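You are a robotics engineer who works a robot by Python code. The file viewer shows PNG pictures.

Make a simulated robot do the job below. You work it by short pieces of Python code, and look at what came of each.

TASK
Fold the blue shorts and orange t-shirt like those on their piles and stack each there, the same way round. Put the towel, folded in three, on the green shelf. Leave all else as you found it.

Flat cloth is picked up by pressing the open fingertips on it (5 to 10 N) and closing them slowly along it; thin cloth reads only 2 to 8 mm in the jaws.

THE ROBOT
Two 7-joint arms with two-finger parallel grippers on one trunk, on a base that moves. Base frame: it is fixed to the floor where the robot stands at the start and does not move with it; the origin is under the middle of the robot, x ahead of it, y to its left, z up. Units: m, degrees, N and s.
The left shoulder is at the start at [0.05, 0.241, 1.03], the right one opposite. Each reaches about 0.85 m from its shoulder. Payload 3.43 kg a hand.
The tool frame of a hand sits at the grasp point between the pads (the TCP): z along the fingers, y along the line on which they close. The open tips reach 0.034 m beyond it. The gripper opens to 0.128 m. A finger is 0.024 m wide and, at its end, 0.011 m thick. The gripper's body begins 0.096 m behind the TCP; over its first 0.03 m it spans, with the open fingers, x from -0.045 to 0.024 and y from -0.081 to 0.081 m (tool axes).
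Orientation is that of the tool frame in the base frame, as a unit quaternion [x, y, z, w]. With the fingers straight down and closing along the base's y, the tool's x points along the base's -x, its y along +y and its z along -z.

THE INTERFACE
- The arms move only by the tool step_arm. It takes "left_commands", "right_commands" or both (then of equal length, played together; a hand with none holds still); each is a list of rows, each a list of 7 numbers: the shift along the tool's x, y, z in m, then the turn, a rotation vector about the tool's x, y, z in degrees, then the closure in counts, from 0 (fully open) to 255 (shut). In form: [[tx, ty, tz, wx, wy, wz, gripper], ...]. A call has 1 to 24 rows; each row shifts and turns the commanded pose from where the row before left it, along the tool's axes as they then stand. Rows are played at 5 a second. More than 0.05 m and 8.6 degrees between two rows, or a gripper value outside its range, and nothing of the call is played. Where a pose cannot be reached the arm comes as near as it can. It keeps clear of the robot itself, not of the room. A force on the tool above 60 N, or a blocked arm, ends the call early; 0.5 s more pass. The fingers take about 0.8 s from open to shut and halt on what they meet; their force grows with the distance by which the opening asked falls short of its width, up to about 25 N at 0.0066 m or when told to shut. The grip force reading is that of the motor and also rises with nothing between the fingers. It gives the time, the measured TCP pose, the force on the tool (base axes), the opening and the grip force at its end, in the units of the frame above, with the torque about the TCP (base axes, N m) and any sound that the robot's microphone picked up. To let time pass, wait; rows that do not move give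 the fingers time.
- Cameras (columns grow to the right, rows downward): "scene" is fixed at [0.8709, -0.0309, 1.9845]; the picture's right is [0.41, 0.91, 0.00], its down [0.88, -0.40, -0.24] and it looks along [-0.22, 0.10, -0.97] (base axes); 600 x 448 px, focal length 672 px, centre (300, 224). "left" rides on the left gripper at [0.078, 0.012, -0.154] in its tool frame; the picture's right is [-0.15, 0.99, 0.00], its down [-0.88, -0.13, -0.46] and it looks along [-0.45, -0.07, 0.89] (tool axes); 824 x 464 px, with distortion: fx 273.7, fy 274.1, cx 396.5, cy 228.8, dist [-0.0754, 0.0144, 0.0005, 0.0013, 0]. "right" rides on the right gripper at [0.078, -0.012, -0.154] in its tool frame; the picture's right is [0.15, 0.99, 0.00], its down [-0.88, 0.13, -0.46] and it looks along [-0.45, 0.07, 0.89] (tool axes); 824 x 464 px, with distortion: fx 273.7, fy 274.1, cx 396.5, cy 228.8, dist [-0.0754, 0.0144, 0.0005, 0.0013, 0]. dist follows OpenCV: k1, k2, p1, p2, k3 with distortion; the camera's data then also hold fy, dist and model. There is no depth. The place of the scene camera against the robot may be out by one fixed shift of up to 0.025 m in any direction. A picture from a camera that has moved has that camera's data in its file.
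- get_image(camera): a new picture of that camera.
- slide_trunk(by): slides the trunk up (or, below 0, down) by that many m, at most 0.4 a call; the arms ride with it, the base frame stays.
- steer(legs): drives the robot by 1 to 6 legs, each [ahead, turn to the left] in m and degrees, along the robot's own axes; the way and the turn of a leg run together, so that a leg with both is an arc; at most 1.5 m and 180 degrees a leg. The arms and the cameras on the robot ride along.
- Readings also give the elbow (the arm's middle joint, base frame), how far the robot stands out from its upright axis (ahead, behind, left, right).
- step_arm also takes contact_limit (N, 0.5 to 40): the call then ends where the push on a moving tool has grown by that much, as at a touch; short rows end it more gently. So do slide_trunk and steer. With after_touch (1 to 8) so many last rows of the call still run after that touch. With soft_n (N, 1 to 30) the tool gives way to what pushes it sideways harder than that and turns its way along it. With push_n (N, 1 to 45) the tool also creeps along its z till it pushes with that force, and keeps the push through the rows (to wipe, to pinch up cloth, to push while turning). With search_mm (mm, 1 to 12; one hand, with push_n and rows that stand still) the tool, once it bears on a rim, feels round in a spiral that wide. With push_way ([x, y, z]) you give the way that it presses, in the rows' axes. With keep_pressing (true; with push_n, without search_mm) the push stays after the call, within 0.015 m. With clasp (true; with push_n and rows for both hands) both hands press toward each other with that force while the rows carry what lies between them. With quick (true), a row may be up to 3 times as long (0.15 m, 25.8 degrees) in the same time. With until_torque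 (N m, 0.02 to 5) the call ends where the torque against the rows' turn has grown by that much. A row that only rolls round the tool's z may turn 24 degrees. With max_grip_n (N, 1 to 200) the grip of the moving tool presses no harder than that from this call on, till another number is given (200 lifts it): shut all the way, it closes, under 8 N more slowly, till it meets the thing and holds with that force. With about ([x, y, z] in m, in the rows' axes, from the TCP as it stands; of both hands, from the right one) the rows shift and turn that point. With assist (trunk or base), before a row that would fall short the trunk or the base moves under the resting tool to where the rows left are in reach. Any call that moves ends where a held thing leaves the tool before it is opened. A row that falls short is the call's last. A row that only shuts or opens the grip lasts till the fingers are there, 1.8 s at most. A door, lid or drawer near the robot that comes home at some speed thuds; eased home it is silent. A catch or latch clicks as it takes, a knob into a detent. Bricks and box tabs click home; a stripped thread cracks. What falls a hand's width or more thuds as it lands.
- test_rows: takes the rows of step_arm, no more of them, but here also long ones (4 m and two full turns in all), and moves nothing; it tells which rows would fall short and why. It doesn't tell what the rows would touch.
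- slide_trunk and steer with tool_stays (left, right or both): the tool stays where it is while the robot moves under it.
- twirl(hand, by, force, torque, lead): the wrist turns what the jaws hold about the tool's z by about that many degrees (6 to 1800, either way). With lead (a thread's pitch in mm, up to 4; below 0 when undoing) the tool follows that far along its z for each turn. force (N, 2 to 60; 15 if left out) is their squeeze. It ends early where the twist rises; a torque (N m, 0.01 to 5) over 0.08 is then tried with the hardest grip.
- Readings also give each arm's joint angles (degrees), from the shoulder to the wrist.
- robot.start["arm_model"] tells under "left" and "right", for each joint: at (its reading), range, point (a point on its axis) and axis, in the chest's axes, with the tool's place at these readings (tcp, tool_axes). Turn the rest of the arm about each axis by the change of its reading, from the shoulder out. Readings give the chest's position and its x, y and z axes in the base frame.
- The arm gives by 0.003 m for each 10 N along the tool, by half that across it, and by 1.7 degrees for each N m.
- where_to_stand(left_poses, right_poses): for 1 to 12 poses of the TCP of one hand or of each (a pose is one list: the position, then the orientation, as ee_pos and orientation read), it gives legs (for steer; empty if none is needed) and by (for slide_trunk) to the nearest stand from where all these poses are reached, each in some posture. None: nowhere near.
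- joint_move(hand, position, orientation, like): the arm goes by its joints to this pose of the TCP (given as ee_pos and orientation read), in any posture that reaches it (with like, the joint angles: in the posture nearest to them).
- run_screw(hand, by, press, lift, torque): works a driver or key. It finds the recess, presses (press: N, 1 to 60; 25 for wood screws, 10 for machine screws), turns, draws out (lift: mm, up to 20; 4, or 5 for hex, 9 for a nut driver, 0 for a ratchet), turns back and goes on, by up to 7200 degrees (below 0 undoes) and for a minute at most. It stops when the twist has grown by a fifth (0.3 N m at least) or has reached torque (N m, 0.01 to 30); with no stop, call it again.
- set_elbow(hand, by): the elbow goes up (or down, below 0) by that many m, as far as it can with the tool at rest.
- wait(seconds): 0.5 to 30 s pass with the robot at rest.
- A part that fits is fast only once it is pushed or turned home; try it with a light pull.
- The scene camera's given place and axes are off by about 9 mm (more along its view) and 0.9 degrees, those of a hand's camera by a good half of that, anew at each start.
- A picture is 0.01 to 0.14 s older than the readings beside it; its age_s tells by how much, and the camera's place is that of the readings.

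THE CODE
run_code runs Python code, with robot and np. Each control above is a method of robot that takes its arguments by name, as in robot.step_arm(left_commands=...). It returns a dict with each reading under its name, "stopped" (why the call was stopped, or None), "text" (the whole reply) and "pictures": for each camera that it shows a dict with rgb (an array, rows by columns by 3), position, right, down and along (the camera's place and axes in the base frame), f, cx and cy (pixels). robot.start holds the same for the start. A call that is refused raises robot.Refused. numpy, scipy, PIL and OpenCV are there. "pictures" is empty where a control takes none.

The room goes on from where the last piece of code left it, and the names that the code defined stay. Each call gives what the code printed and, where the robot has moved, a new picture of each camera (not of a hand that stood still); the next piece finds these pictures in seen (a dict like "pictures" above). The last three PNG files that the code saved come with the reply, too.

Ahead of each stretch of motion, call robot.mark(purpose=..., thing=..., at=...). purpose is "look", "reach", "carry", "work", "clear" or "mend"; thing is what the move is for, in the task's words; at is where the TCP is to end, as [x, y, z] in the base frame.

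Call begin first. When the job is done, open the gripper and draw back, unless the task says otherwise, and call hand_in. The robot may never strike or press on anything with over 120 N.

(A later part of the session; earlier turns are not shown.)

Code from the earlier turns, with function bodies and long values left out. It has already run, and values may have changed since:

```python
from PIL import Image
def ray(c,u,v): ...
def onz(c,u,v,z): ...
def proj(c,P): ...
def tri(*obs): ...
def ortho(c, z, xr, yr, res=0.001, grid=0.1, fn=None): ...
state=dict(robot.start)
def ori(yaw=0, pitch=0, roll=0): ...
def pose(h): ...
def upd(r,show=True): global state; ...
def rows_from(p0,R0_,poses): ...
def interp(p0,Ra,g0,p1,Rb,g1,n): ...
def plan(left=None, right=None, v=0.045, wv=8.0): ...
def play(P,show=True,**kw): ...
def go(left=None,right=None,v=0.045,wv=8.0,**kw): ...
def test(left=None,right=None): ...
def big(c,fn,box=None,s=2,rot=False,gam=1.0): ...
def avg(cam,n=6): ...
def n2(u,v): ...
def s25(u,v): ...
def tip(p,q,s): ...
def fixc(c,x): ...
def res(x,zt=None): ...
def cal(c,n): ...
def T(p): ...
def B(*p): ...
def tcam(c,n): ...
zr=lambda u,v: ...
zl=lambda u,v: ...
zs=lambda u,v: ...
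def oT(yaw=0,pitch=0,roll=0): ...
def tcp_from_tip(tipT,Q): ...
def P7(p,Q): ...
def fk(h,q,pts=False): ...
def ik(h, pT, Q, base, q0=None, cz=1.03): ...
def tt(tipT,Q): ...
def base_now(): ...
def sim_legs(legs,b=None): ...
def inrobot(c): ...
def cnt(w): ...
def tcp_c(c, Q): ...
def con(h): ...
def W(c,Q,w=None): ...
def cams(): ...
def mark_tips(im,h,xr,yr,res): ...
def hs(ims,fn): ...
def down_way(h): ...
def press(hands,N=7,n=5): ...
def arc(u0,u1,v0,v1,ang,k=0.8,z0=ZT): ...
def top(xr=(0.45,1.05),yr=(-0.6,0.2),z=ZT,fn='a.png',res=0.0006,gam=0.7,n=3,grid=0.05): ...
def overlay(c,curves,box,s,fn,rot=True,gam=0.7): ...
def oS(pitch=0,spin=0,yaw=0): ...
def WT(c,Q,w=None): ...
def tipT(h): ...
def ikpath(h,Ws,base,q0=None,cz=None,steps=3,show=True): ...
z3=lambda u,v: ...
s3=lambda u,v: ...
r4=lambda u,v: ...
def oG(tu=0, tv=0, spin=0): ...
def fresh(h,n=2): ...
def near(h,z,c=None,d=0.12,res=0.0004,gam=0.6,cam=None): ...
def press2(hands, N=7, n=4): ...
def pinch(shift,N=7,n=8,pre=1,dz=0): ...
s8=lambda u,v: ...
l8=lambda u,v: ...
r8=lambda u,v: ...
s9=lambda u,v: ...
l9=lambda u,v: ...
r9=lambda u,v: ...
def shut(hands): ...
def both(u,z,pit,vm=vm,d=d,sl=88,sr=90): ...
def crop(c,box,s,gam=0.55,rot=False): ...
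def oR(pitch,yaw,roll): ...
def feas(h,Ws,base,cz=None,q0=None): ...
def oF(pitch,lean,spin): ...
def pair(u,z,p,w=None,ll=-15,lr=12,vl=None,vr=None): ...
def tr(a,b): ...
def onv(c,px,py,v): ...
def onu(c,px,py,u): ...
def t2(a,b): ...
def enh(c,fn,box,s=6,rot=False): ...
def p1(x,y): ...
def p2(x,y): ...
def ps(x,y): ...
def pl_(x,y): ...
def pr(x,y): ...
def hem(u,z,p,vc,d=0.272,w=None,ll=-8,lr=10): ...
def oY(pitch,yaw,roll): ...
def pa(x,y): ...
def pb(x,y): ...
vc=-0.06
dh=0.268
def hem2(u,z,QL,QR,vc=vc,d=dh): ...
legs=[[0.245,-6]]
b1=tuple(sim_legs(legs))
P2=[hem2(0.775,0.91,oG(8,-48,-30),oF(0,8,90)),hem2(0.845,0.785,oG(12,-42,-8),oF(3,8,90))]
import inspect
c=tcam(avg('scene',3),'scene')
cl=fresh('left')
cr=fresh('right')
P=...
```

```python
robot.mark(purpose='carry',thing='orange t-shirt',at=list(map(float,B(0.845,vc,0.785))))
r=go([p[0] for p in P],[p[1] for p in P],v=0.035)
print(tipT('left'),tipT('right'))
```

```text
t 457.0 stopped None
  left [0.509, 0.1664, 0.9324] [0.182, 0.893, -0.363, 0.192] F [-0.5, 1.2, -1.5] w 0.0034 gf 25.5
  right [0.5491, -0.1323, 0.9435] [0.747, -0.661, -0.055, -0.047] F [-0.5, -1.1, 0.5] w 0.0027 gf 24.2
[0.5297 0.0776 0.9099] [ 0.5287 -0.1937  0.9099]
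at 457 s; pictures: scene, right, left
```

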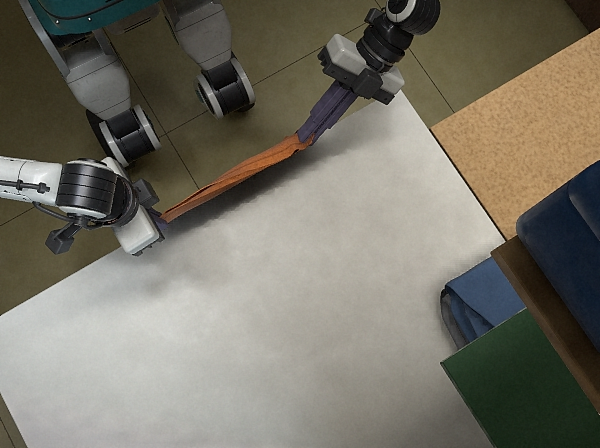

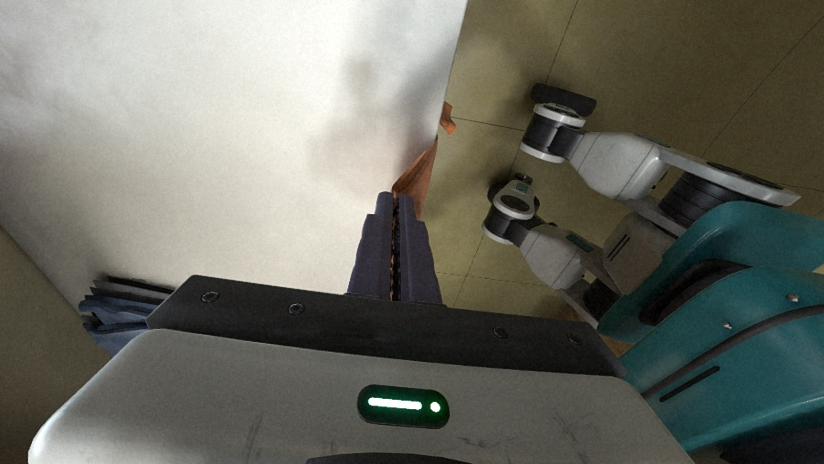

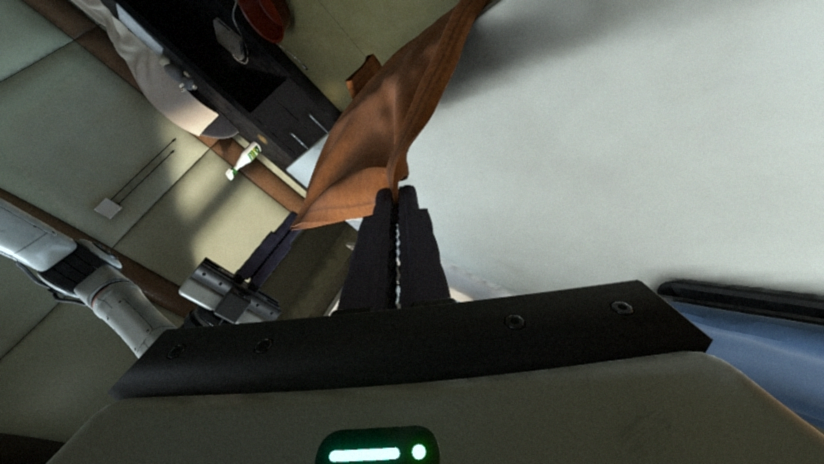

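```python
try:
    for p in P2: print([T(w[0]+w[1].apply([0,0,0.034])).round(3) for w in p])
except Exception as e: print(e)
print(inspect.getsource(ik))
print({k:v for k,v in state.items()})
for legs in ([[0.245,-6]],[[0.245,0]],[[0.245,3]]):
    b=sim_legs(legs);print(legs,b)
    Pq=[hem2(0.775,0.91,oG(8,-48,-30),oF(0,8,90),vc=-0.07),hem2(0.845,0.785,oG(12,-42,-8),oF(3,8,90),vc=-0.07)]
    for i,h in enumerate(('left','right')): ikpath(h,[p[i] for p in Pq],b,np.array(state[h+' joint angles']) if h+' joint angles' in state else None)
```

```text
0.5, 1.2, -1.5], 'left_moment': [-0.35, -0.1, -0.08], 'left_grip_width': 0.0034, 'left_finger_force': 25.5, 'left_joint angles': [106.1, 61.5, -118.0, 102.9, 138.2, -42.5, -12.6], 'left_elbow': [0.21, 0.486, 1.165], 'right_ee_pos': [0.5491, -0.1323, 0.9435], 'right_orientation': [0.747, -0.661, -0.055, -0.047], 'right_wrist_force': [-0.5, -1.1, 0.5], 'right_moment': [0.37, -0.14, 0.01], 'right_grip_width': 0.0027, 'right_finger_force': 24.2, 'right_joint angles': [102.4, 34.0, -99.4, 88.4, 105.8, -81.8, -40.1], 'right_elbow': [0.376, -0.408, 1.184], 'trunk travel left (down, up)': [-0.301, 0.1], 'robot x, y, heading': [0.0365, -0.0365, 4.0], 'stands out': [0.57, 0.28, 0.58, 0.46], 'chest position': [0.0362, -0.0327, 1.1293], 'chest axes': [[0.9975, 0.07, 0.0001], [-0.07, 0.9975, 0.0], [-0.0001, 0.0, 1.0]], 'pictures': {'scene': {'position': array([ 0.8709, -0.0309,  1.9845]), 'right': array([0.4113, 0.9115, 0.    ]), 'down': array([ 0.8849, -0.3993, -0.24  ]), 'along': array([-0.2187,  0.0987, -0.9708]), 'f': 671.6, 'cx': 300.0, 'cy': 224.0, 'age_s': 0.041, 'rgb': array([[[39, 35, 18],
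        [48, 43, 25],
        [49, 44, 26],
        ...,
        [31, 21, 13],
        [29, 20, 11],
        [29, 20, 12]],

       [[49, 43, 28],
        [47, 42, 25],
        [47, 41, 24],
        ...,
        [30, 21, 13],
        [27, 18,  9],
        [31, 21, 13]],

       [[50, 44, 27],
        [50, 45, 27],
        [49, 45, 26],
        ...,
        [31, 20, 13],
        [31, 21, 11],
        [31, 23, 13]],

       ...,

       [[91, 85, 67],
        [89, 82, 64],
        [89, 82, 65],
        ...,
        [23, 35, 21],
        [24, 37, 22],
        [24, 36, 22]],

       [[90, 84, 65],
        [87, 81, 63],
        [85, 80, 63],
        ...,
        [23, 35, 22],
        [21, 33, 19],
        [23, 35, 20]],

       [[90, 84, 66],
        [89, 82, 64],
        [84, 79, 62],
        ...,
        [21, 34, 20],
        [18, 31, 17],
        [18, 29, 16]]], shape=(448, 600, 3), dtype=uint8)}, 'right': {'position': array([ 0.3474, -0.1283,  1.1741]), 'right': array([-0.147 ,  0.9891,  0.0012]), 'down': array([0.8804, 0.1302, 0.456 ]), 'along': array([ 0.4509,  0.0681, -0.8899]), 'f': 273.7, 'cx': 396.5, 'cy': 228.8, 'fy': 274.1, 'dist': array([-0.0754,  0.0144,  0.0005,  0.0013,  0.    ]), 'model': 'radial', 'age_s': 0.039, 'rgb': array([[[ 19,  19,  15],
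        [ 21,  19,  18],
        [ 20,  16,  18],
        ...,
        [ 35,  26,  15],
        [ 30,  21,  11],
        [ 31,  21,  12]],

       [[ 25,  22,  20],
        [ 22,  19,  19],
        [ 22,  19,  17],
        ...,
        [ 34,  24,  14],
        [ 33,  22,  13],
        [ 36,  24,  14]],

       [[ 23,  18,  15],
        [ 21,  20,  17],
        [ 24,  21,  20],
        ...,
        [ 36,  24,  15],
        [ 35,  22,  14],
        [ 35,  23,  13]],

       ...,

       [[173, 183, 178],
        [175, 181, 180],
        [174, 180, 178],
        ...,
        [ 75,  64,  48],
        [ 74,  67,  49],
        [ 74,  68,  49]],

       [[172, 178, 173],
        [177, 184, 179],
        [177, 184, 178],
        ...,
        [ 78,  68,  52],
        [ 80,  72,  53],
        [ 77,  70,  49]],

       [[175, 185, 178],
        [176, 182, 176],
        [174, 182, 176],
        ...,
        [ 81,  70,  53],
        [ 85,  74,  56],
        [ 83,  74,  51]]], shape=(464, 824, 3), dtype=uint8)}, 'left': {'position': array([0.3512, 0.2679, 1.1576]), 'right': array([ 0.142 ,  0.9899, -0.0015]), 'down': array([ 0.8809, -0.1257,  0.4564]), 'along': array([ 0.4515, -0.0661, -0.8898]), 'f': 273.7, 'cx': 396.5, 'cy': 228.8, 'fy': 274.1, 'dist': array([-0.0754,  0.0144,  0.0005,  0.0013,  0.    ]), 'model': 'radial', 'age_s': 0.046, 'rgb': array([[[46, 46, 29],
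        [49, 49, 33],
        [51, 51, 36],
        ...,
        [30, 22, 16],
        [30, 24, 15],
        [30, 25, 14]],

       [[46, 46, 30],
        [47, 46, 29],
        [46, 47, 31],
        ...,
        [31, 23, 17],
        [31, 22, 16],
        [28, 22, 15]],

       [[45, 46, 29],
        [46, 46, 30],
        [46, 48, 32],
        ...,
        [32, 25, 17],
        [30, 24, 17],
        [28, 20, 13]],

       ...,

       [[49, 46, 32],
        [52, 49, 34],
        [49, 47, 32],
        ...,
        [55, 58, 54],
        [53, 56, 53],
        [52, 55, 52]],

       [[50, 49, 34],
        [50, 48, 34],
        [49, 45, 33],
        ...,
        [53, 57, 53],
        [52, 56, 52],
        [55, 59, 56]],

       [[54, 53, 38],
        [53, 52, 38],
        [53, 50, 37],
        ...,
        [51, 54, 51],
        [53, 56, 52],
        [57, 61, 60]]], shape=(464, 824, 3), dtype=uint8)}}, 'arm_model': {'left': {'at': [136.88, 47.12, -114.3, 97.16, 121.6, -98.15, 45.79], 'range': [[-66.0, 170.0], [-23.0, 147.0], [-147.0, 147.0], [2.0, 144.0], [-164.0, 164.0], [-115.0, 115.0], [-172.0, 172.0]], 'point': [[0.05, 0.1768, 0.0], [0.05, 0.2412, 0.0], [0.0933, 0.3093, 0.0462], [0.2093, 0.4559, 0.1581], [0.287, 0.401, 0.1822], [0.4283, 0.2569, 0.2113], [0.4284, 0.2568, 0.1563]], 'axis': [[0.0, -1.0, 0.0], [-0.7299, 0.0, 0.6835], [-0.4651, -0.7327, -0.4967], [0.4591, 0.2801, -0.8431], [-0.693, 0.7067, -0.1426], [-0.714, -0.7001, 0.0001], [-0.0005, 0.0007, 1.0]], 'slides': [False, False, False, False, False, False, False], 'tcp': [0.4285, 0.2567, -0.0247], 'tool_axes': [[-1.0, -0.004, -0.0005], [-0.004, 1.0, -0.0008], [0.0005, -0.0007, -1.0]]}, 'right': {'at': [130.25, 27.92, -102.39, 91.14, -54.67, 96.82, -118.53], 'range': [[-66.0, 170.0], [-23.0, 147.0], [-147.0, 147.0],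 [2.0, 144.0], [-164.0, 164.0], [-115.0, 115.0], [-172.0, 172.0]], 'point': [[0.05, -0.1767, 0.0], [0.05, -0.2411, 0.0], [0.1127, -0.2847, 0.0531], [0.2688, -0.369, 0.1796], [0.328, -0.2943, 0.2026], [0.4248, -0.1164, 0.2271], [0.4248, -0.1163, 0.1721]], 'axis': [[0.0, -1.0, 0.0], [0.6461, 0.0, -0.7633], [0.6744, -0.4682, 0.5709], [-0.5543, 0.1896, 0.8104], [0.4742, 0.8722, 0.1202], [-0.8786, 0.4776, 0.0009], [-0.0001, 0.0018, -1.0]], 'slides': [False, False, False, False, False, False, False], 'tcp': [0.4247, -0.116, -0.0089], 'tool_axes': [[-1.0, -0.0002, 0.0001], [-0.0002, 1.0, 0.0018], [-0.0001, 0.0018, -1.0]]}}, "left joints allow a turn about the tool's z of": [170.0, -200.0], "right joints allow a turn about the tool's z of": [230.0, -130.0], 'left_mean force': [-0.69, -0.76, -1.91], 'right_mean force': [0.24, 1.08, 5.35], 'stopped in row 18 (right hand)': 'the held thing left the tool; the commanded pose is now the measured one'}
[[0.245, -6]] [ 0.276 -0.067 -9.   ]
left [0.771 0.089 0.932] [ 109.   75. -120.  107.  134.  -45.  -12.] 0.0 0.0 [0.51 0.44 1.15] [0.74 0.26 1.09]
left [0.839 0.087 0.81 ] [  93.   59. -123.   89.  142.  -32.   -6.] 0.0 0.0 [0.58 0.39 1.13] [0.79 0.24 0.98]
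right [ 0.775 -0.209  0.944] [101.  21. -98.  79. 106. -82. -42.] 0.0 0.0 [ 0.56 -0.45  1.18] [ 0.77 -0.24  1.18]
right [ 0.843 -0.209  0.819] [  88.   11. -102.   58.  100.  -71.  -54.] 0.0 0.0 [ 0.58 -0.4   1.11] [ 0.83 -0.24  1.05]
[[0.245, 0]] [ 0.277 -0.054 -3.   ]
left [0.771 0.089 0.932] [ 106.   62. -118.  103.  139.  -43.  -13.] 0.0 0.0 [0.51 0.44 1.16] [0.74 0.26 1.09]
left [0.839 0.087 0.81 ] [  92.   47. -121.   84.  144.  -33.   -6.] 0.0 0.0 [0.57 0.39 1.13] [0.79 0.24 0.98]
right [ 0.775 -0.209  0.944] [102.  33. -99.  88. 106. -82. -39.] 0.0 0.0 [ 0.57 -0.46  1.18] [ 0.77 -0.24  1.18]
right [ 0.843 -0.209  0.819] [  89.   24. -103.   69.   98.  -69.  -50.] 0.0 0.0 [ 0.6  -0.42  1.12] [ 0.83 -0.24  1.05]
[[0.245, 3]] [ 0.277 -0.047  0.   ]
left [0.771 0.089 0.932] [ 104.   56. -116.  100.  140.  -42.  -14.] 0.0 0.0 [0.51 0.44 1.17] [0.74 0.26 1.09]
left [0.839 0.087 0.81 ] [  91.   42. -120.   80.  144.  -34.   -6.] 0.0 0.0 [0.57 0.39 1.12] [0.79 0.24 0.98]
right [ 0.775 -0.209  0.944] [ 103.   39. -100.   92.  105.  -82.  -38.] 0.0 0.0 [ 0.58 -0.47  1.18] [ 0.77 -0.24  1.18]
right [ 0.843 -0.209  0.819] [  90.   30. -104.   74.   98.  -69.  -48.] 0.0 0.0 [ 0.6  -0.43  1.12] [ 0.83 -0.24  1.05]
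at 457 s; pictures: none, as the robot has not moved
```

```python
try:
    for p in P2: print([T(w[0]+w[1].apply([0,0,0.034])).round(3) for w in p])
except Exception as e: print(e)
print([k for k in state.keys()][:30])
```

```text
[array([0.775, 0.074, 0.91 ]), array([ 0.775, -0.194,  0.91 ])]
[array([0.845, 0.074, 0.785]), array([ 0.845, -0.194,  0.785])]
['stopped', 'text', 't', 'left_ee_pos', 'left_orientation', 'left_wrist_force', 'left_moment', 'left_grip_width', 'left_finger_force', 'left_joint angles', 'left_elbow', 'right_ee_pos', 'right_orientation', 'right_wrist_force', 'right_moment', 'right_grip_width', 'right_finger_force', 'right_joint angles', 'right_elbow', 'trunk travel left (down, up)', 'robot x, y, heading', 'stands out', 'chest position', 'chest axes', 'pictures', 'arm_model', "left joints allow a turn about the tool's z of", "right joints allow a turn about the tool's z of", 'left_mean force', 'right_mean force']
at 457 s; pictures: none, as the robot has not moved
```

```python
for legs in ([[0.245,0]],[[0.245,-6]]):
    b=sim_legs(legs);print(legs,b)
    v0=-0.072
    Lw=[WT([0.845,v0+0.134,0.785],oG(12,-42,-8)),WT([0.845,v0+0.10,0.82],oF(18,-5,0)),WT([0.845,v0+0.045,0.79],oF(22,30,0)),WT([0.845,v0+0.045,0.785],oF(28,42,0))]
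    ikpath('left',Lw,b)
    Rw=[WT([0.845,v0-0.134,0.785],oF(3,8,90)),WT([0.845,v0-0.10,0.82],oF(10,0,0)),WT([0.845,v0-0.04,0.785],oF(10,-8,-90))]
    ikpath('right',Rw,b,steps=6)
```

```text
[[0.245, 0]] [ 0.277 -0.054 -3.   ]
left [0.839 0.085 0.81 ] [  91.   47. -120.   84.  143.  -33.   -5.] 0.0 0.0 [0.57 0.39 1.12] [0.79 0.24 0.98]
left [0.835 0.031 0.852] [ 120.   14. -144.   94.  106.  -35.   69.] 0.0 0.0 [0.61 0.23 1.27] [0.76 0.05 1.08]
left [ 0.834 -0.044  0.817] [ 100.  -20. -140.   56.  102.  -76.   80.] 0.0 0.0 [0.62 0.05 1.17] [ 0.76 -0.16  1.01]
left [ 0.833 -0.05   0.807] [  69.  -20.  -90.   38.   32. -107.   71.] 1.4 0.2 [0.6  0.05 1.03] [ 0.75 -0.21  0.96]
right [ 0.843 -0.211  0.819] [  89.   24. -104.   69.   99.  -69.  -50.] 0.0 0.0 [ 0.6  -0.42  1.12] [ 0.83 -0.24  1.05]
right [ 0.839 -0.172  0.853] [  97.   18. -110.   77.   92.  -69.   56.] 0.0 0.0 [ 0.61 -0.39  1.16] [ 0.8  -0.17  1.09]
right [ 0.839 -0.107  0.818] [  93.    1. -112.   64.   90.  -73.  151.] 0.0 0.0 [ 0.62 -0.3   1.14] [ 0.8  -0.07  1.05]
[[0.245, -6]] [ 0.276 -0.067 -9.   ]
left [0.839 0.085 0.81 ] [  94.   58. -123.   89.  142.  -32.   -6.] 0.0 0.0 [0.58 0.39 1.13] [0.79 0.24 0.98]
left [0.835 0.031 0.852] [ 121.   26. -144.  101.   95.  -39.   75.] 0.0 0.0 [0.63 0.25 1.26] [0.76 0.05 1.08]
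left [ 0.834 -0.044  0.817] [ 106.  -12. -144.   69.  103.  -72.   86.] 0.0 0.0 [0.64 0.04 1.19] [ 0.76 -0.16  1.01]
left [ 0.833 -0.05   0.807] [  95.  -19. -144.   54.   97.  -87.   89.] 0.0 0.0 [0.63 0.01 1.14] [ 0.75 -0.21  0.96]
right [ 0.843 -0.211  0.819] [  88.   12. -103.   58.  100.  -71.  -55.] 0.0 0.0 [ 0.58 -0.4   1.11] [ 0.83 -0.24  1.05]
right [ 0.839 -0.172  0.853] [  96.    7. -109.   67.   95.  -69.   51.] 0.0 0.0 [ 0.59 -0.38  1.15] [ 0.8  -0.17  1.09]
right [ 0.839 -0.107  0.818] [  92.  -11. -114.   50.   94.  -73.  144.] 0.0 0.0 [ 0.6  -0.28  1.13] [ 0.8  -0.07  1.05]
at 457 s; pictures: none, as the robot has not moved
```

```python
r=robot.steer(legs=[[0.245,0]]);upd(r);print(base_now(),tipT('left'),tipT('right'))
P2=[hem2(0.81,0.85,oG(10,-45,-19),oF(2,8,90),vc=-0.065),hem2(0.85,0.79,oG(12,-42,-8),oF(3,8,90),vc=-0.062)]
r=test([p[0] for p in P2],[p[1] for p in P2])
if 'every row is in reach' in r['text'] and state['left_grip_width']>0.001:
    r=go([p[0] for p in P2],[p[1] for p in P2],v=0.025)
    print(tipT('left'),tipT('right'))
    top((0.38,1.0),(-0.4,0.3),res=0.0007)
```

```text
t 461.2 stopped None
  left [0.7523, 0.1855, 0.9316] [0.178, 0.894, -0.362, 0.193] F [-0.2, 1.0, -0.8] w 0.0034 gf 25.2
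  right [0.7941, -0.1127, 0.9429] [0.749, -0.66, -0.054, -0.042] F [-0.5, 0.7, -1.3] w 0.0027 gf 24.9
(np.float64(0.275), np.float64(-0.047), -2.8) [0.7737 0.0668 0.9091] [ 0.774  -0.2045  0.9092]
every row is in reach
t 463.5 stopped None
  left [0.8247, 0.1971, 0.8154] [0.01, 0.928, -0.34, 0.151] F [-0.5, 1.2, -2.2] w 0.0034 gf 24.9
  right [0.8653, -0.0954, 0.8247] [0.748, -0.659, -0.036, -0.066] F [-1.7, 0.1, 1.1] w 0.0027 gf 25.1
[0.8492 0.072  0.7908] [ 0.8488 -0.1959  0.7911]
at 464 s; pictures: scene, right, left, a.png
```

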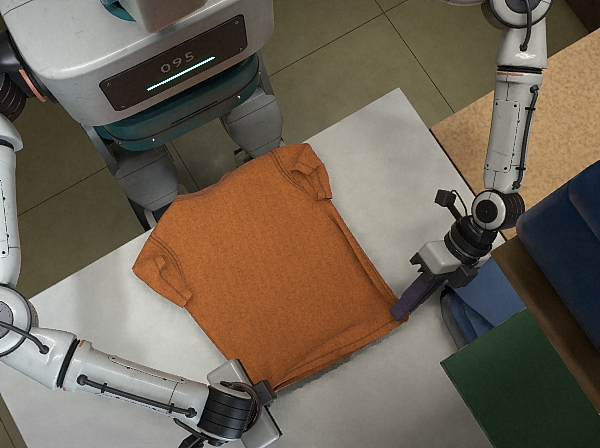

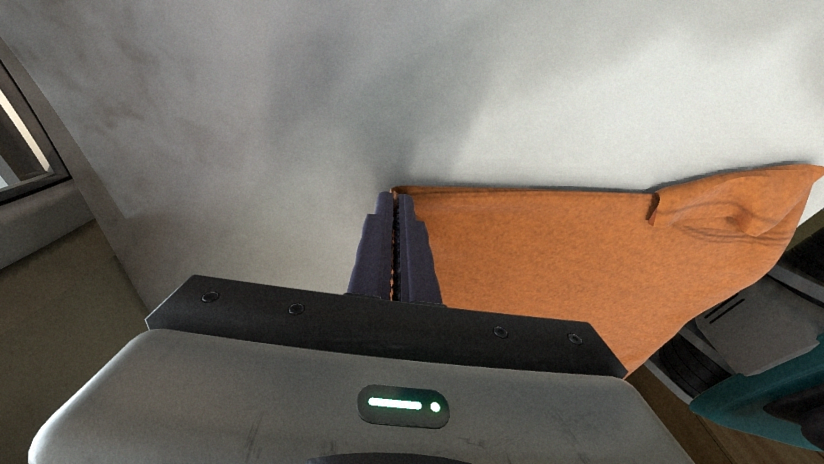

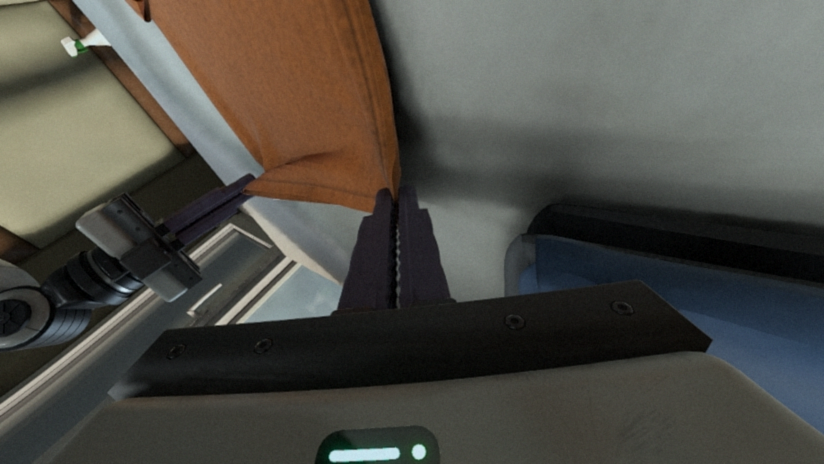

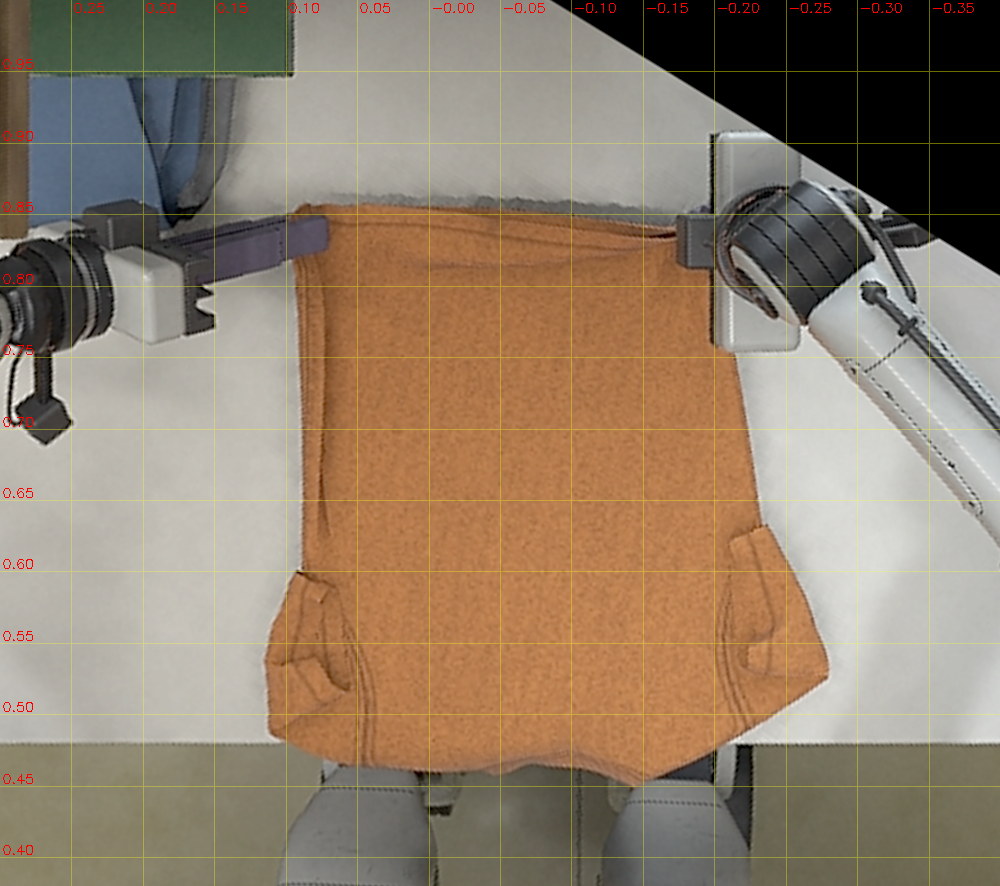

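```python
c=top((0.42,0.92),(-0.32,0.18),z=0.768,res=0.0005,n=6)
cs=c
enh(cs,'b.png',(255,125,355,225),s=8)
enh(cs,'c.png',(115,215,215,325),s=8)
```

```text
at 464 s; pictures: a.png, b.png, c.png
```

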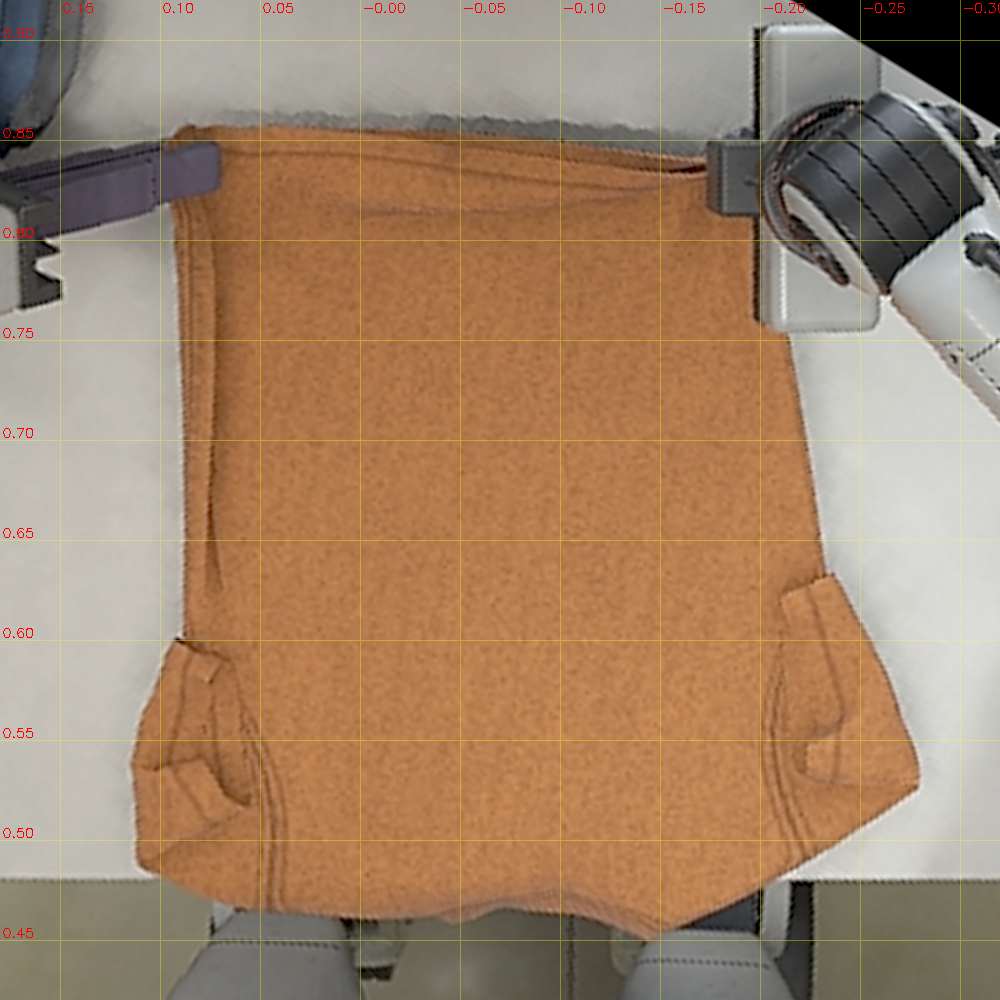

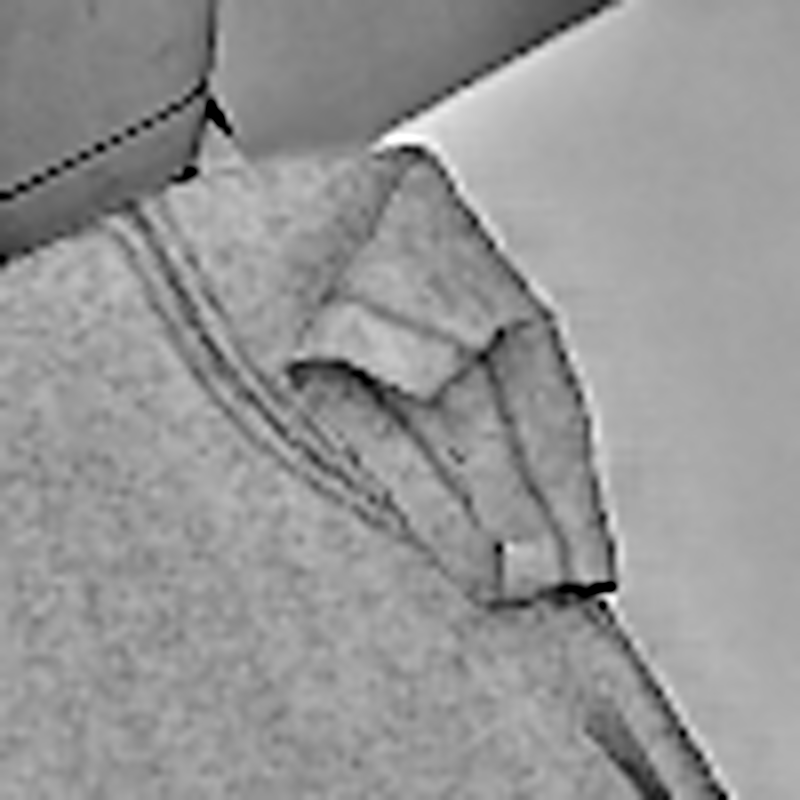

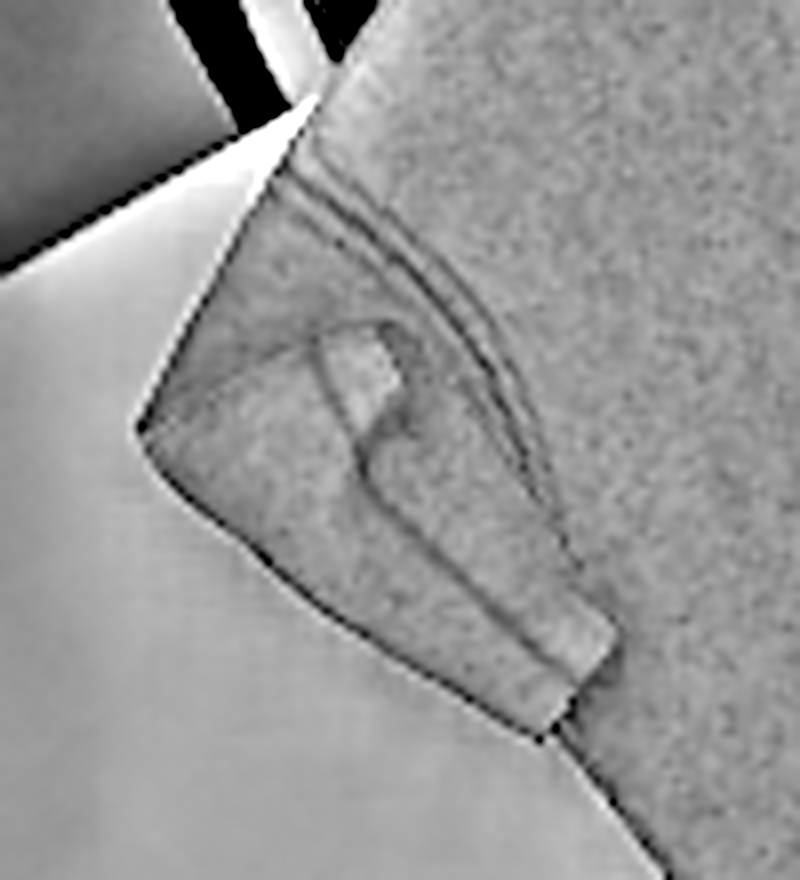

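```python
SO=np.array([0.479,-0.088]);SA=np.radians(6)
def S(s,t,z): return [SO[0]+s*np.cos(SA)-t*np.sin(SA),SO[1]+s*np.sin(SA)+t*np.cos(SA),z]
Rw=[WT(S(0.352,-0.120,0.808),oF(4,4,45)),WT(S(0.350,-0.088,0.813),oF(5,0,0)),WT(S(0.352,-0.058,0.804),oF(5,-2,-42)),WT(S(0.357,-0.036,0.786),oF(4,-2,-84))]
r=test(None,Rw)
if 'every row is in reach' in r['text']:
    robot.mark(purpose='work',thing='orange t-shirt',at=list(map(float,B(*S(0.357,-0.036,0.82)))))
    r=go(None,Rw,v=0.02,wv=8.4)
    print(tipT('right'))
    top((0.42,0.92),(-0.32,0.18),z=0.768,res=0.0005,n=3)
    big(fresh('left'),'b.png',(150,0,550,300),3,gam=0.7)
```

```text
every row is in reach
t 468.7 stopped None
  left [0.8247, 0.197, 0.8157] [0.011, 0.928, -0.34, 0.151] F [-0.4, 1.6, -0.8] w 0.0034 gf 25.3
  right [0.8385, 0.0176, 0.8198] [0.623, 0.781, 0.013, 0.04] F [-0.2, -1.4, -0.7] w 0.0027 gf 24.3
[ 0.8369 -0.0866  0.7859]
at 469 s; pictures: scene, right, a.png, b.png
```

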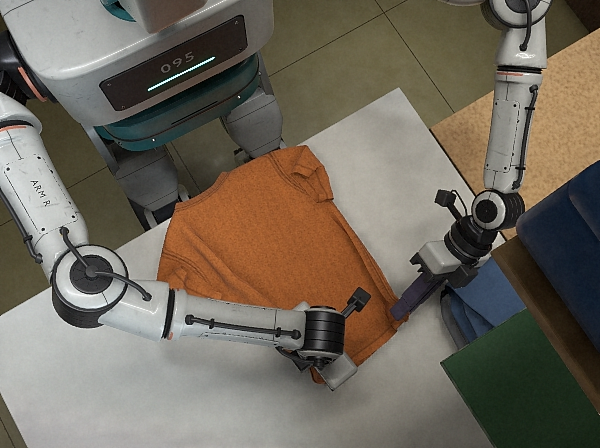

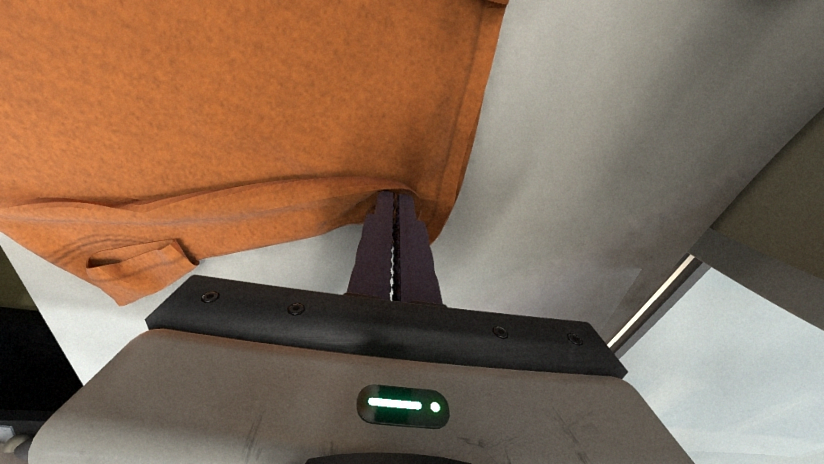

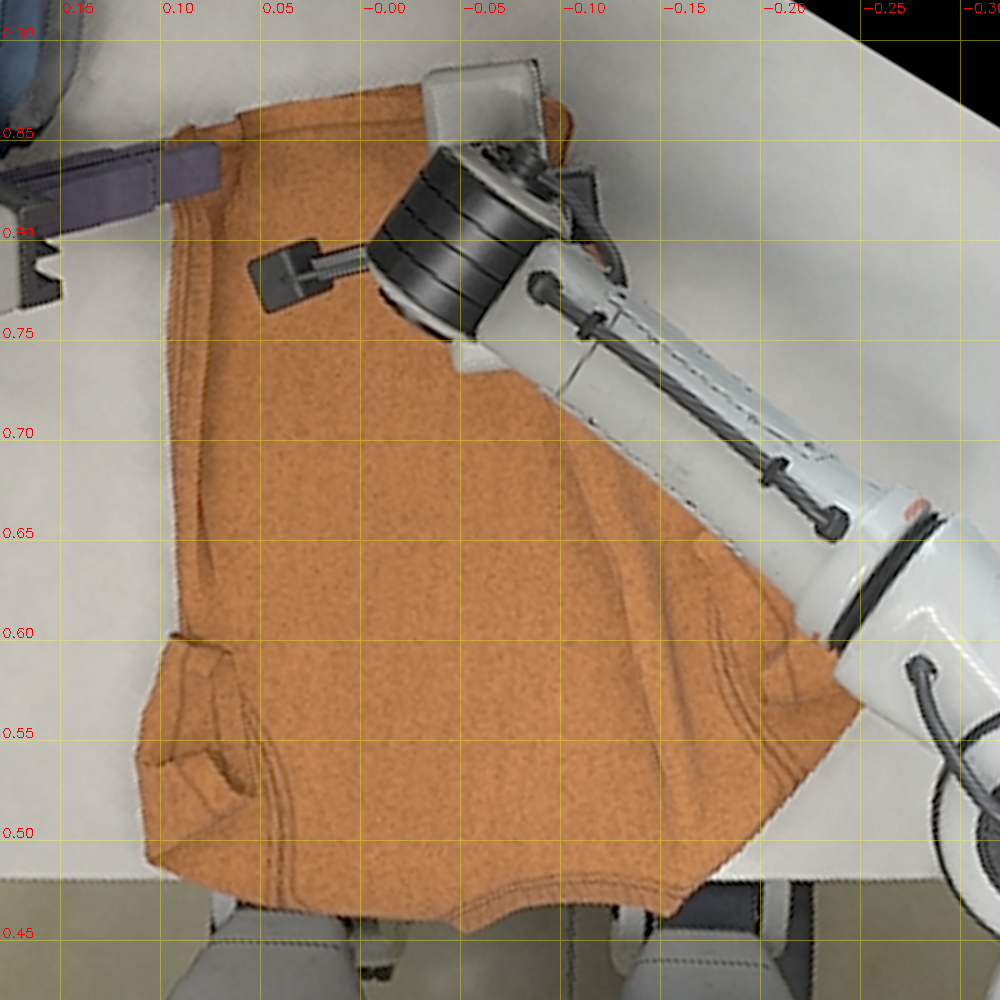

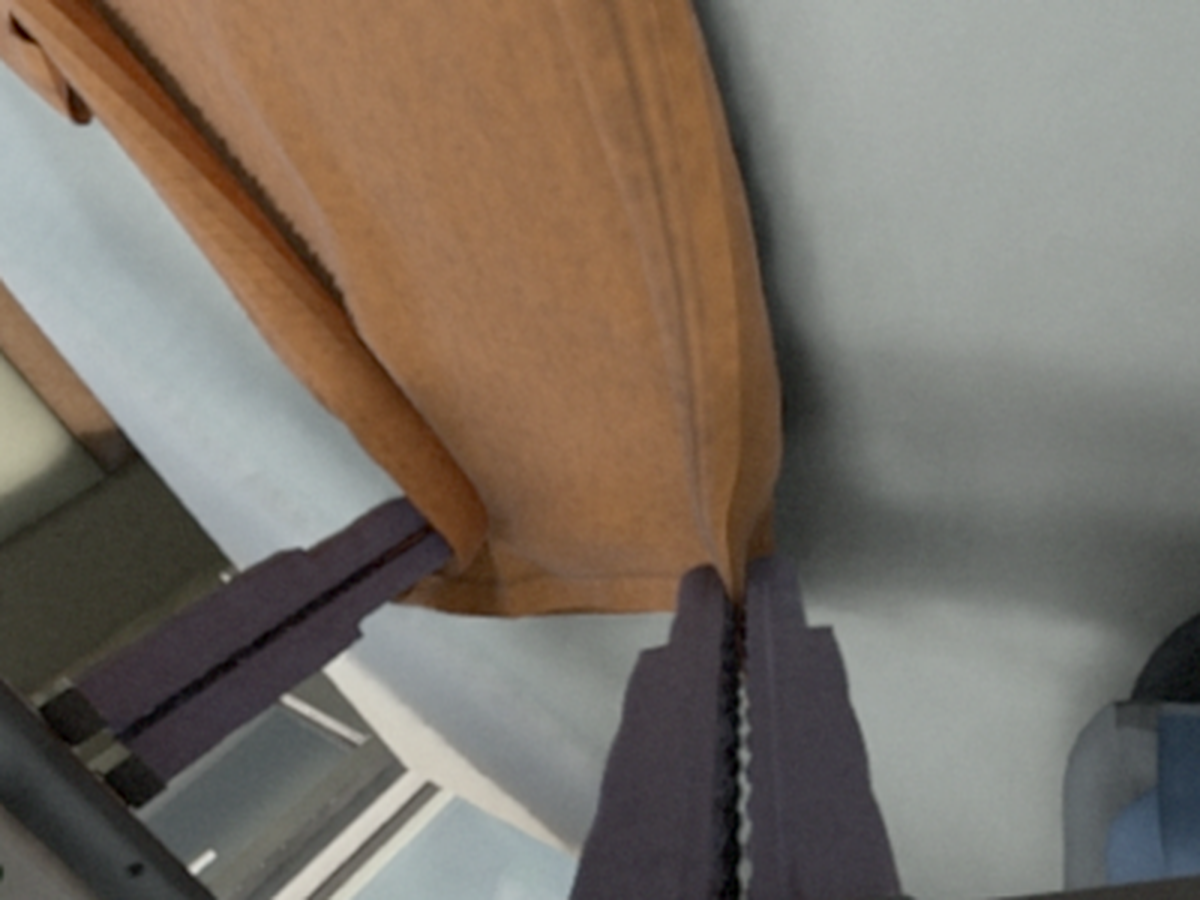

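```python
cr=fresh('right',4)
big(cr,'a.png',(0,100,500,330),3,gam=0.85)
enh(cr,'b.png',(0,100,500,330),s=3)
im=ortho(cr,0.772,(0.42,0.92),(-0.32,0.18),res=0.0005,grid=0.05);Image.fromarray(im).save('c.png')
```

```text
at 469 s; pictures: a.png, b.png, c.png
```

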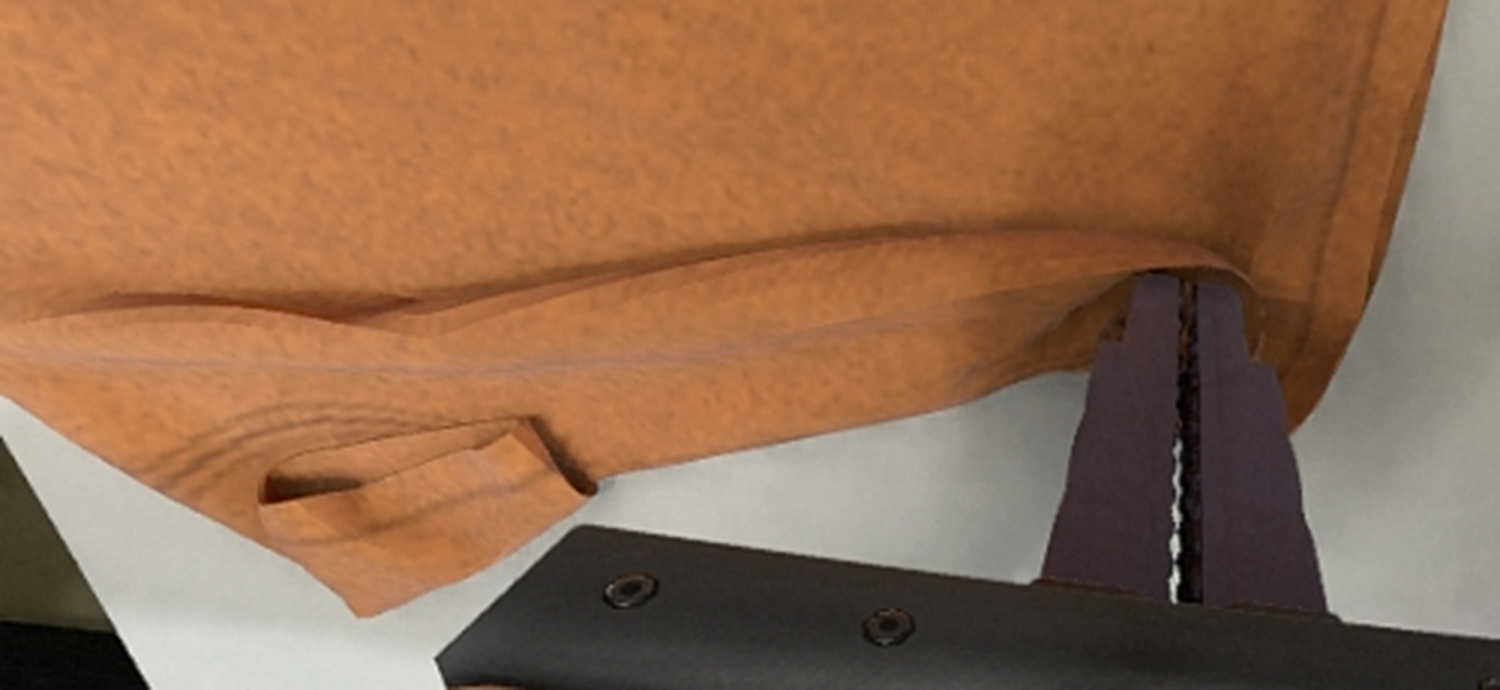

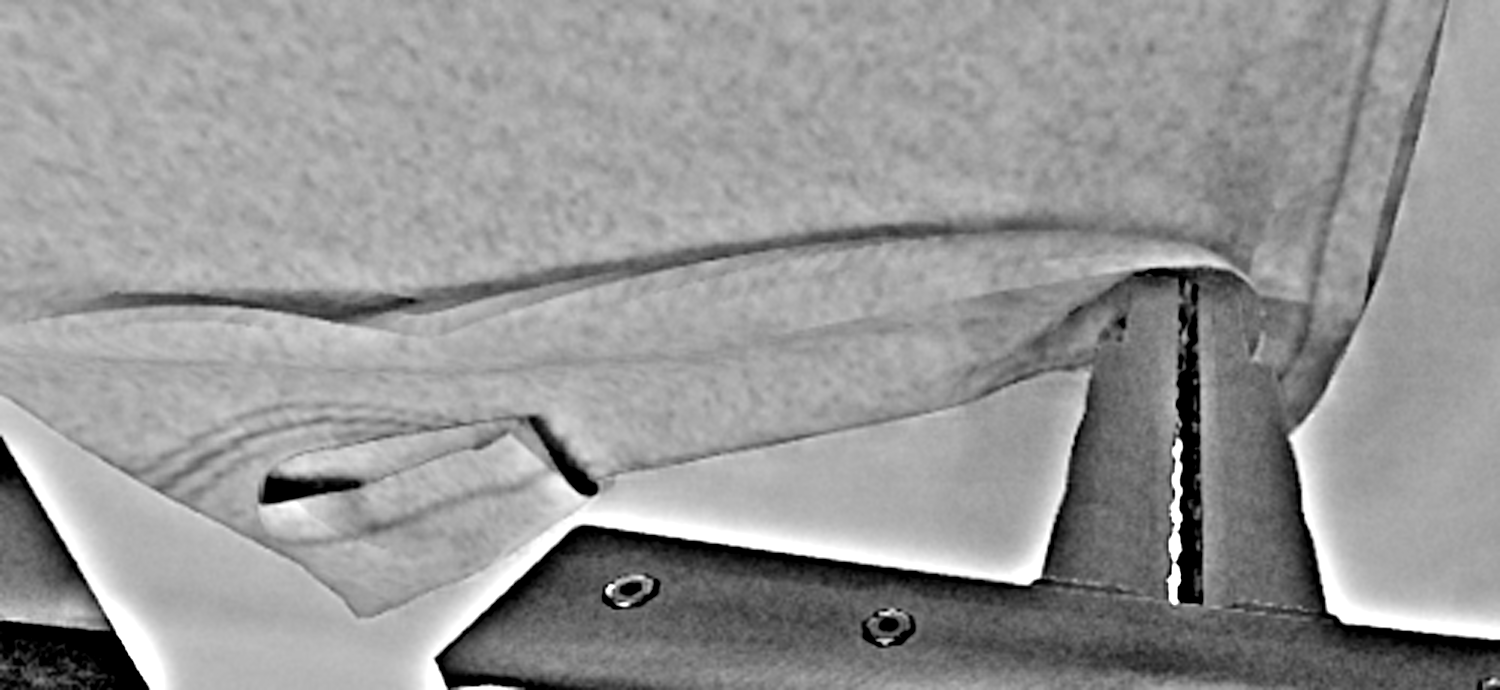

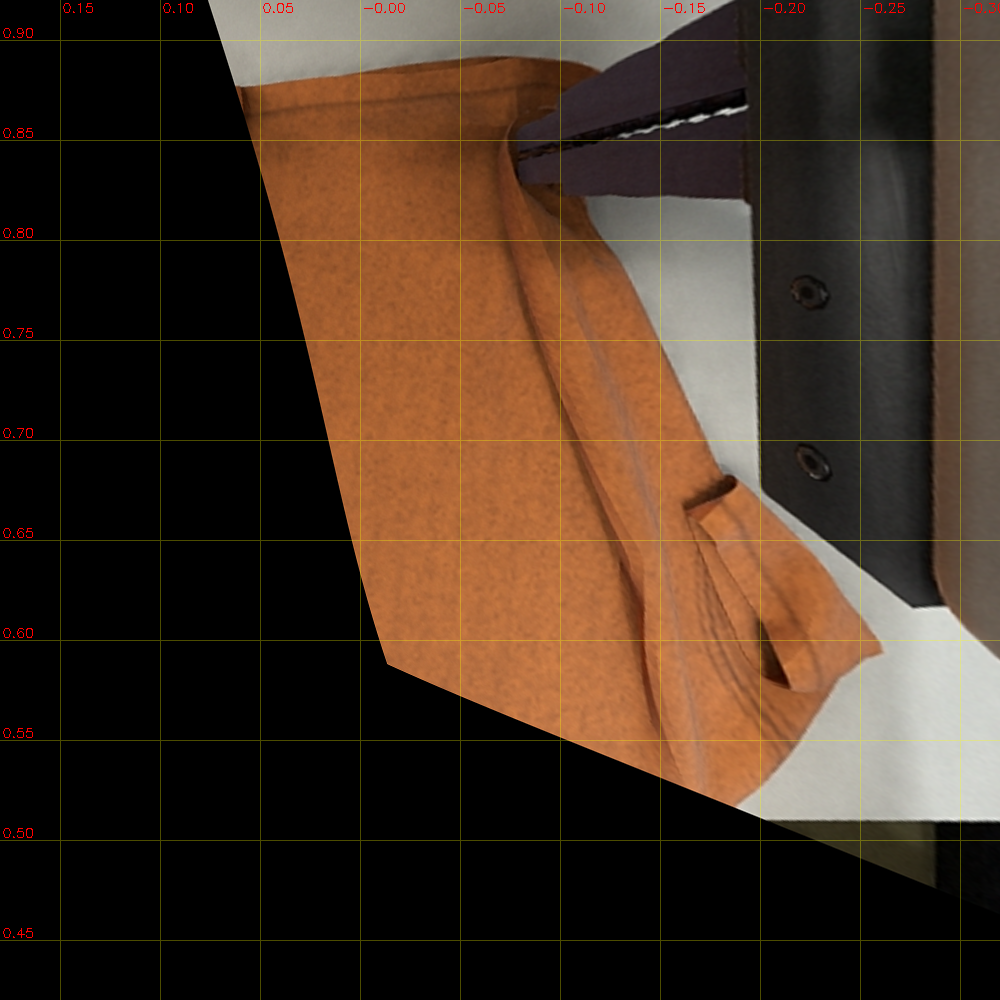

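```python
Rw=[WT(S(0.358,-0.062,0.806),oF(5,-2,-42)),WT(S(0.364,-0.092,0.813),oF(5,0,0)),WT(S(0.372,-0.122,0.806),oF(4,4,45)),WT(S(0.378,-0.148,0.783),oF(12,8,92))]
r=test(None,Rw)
if 'every row is in reach' in r['text']:
    robot.mark(purpose='mend',thing='orange t-shirt',at=list(map(float,B(*S(0.378,-0.148,0.82)))))
    r=go(None,Rw,v=0.02,wv=8.5)
    print(tipT('right'))
    top((0.42,0.92),(-0.32,0.18),z=0.768,res=0.0005,n=3)
```

```text
every row is in reach
t 473.7 stopped None
  left [0.8246, 0.1973, 0.8154] [0.01, 0.928, -0.34, 0.151] F [0.0, 1.4, -1.2] w 0.0034 gf 24.8
  right [0.8822, -0.0926, 0.8148] [0.759, -0.639, 0.017, -0.124] F [-0.2, -1.2, -2.3] w 0.0027 gf 25.1
[ 0.8711 -0.1952  0.7819]
at 474 s; pictures: scene, right, a.png
```

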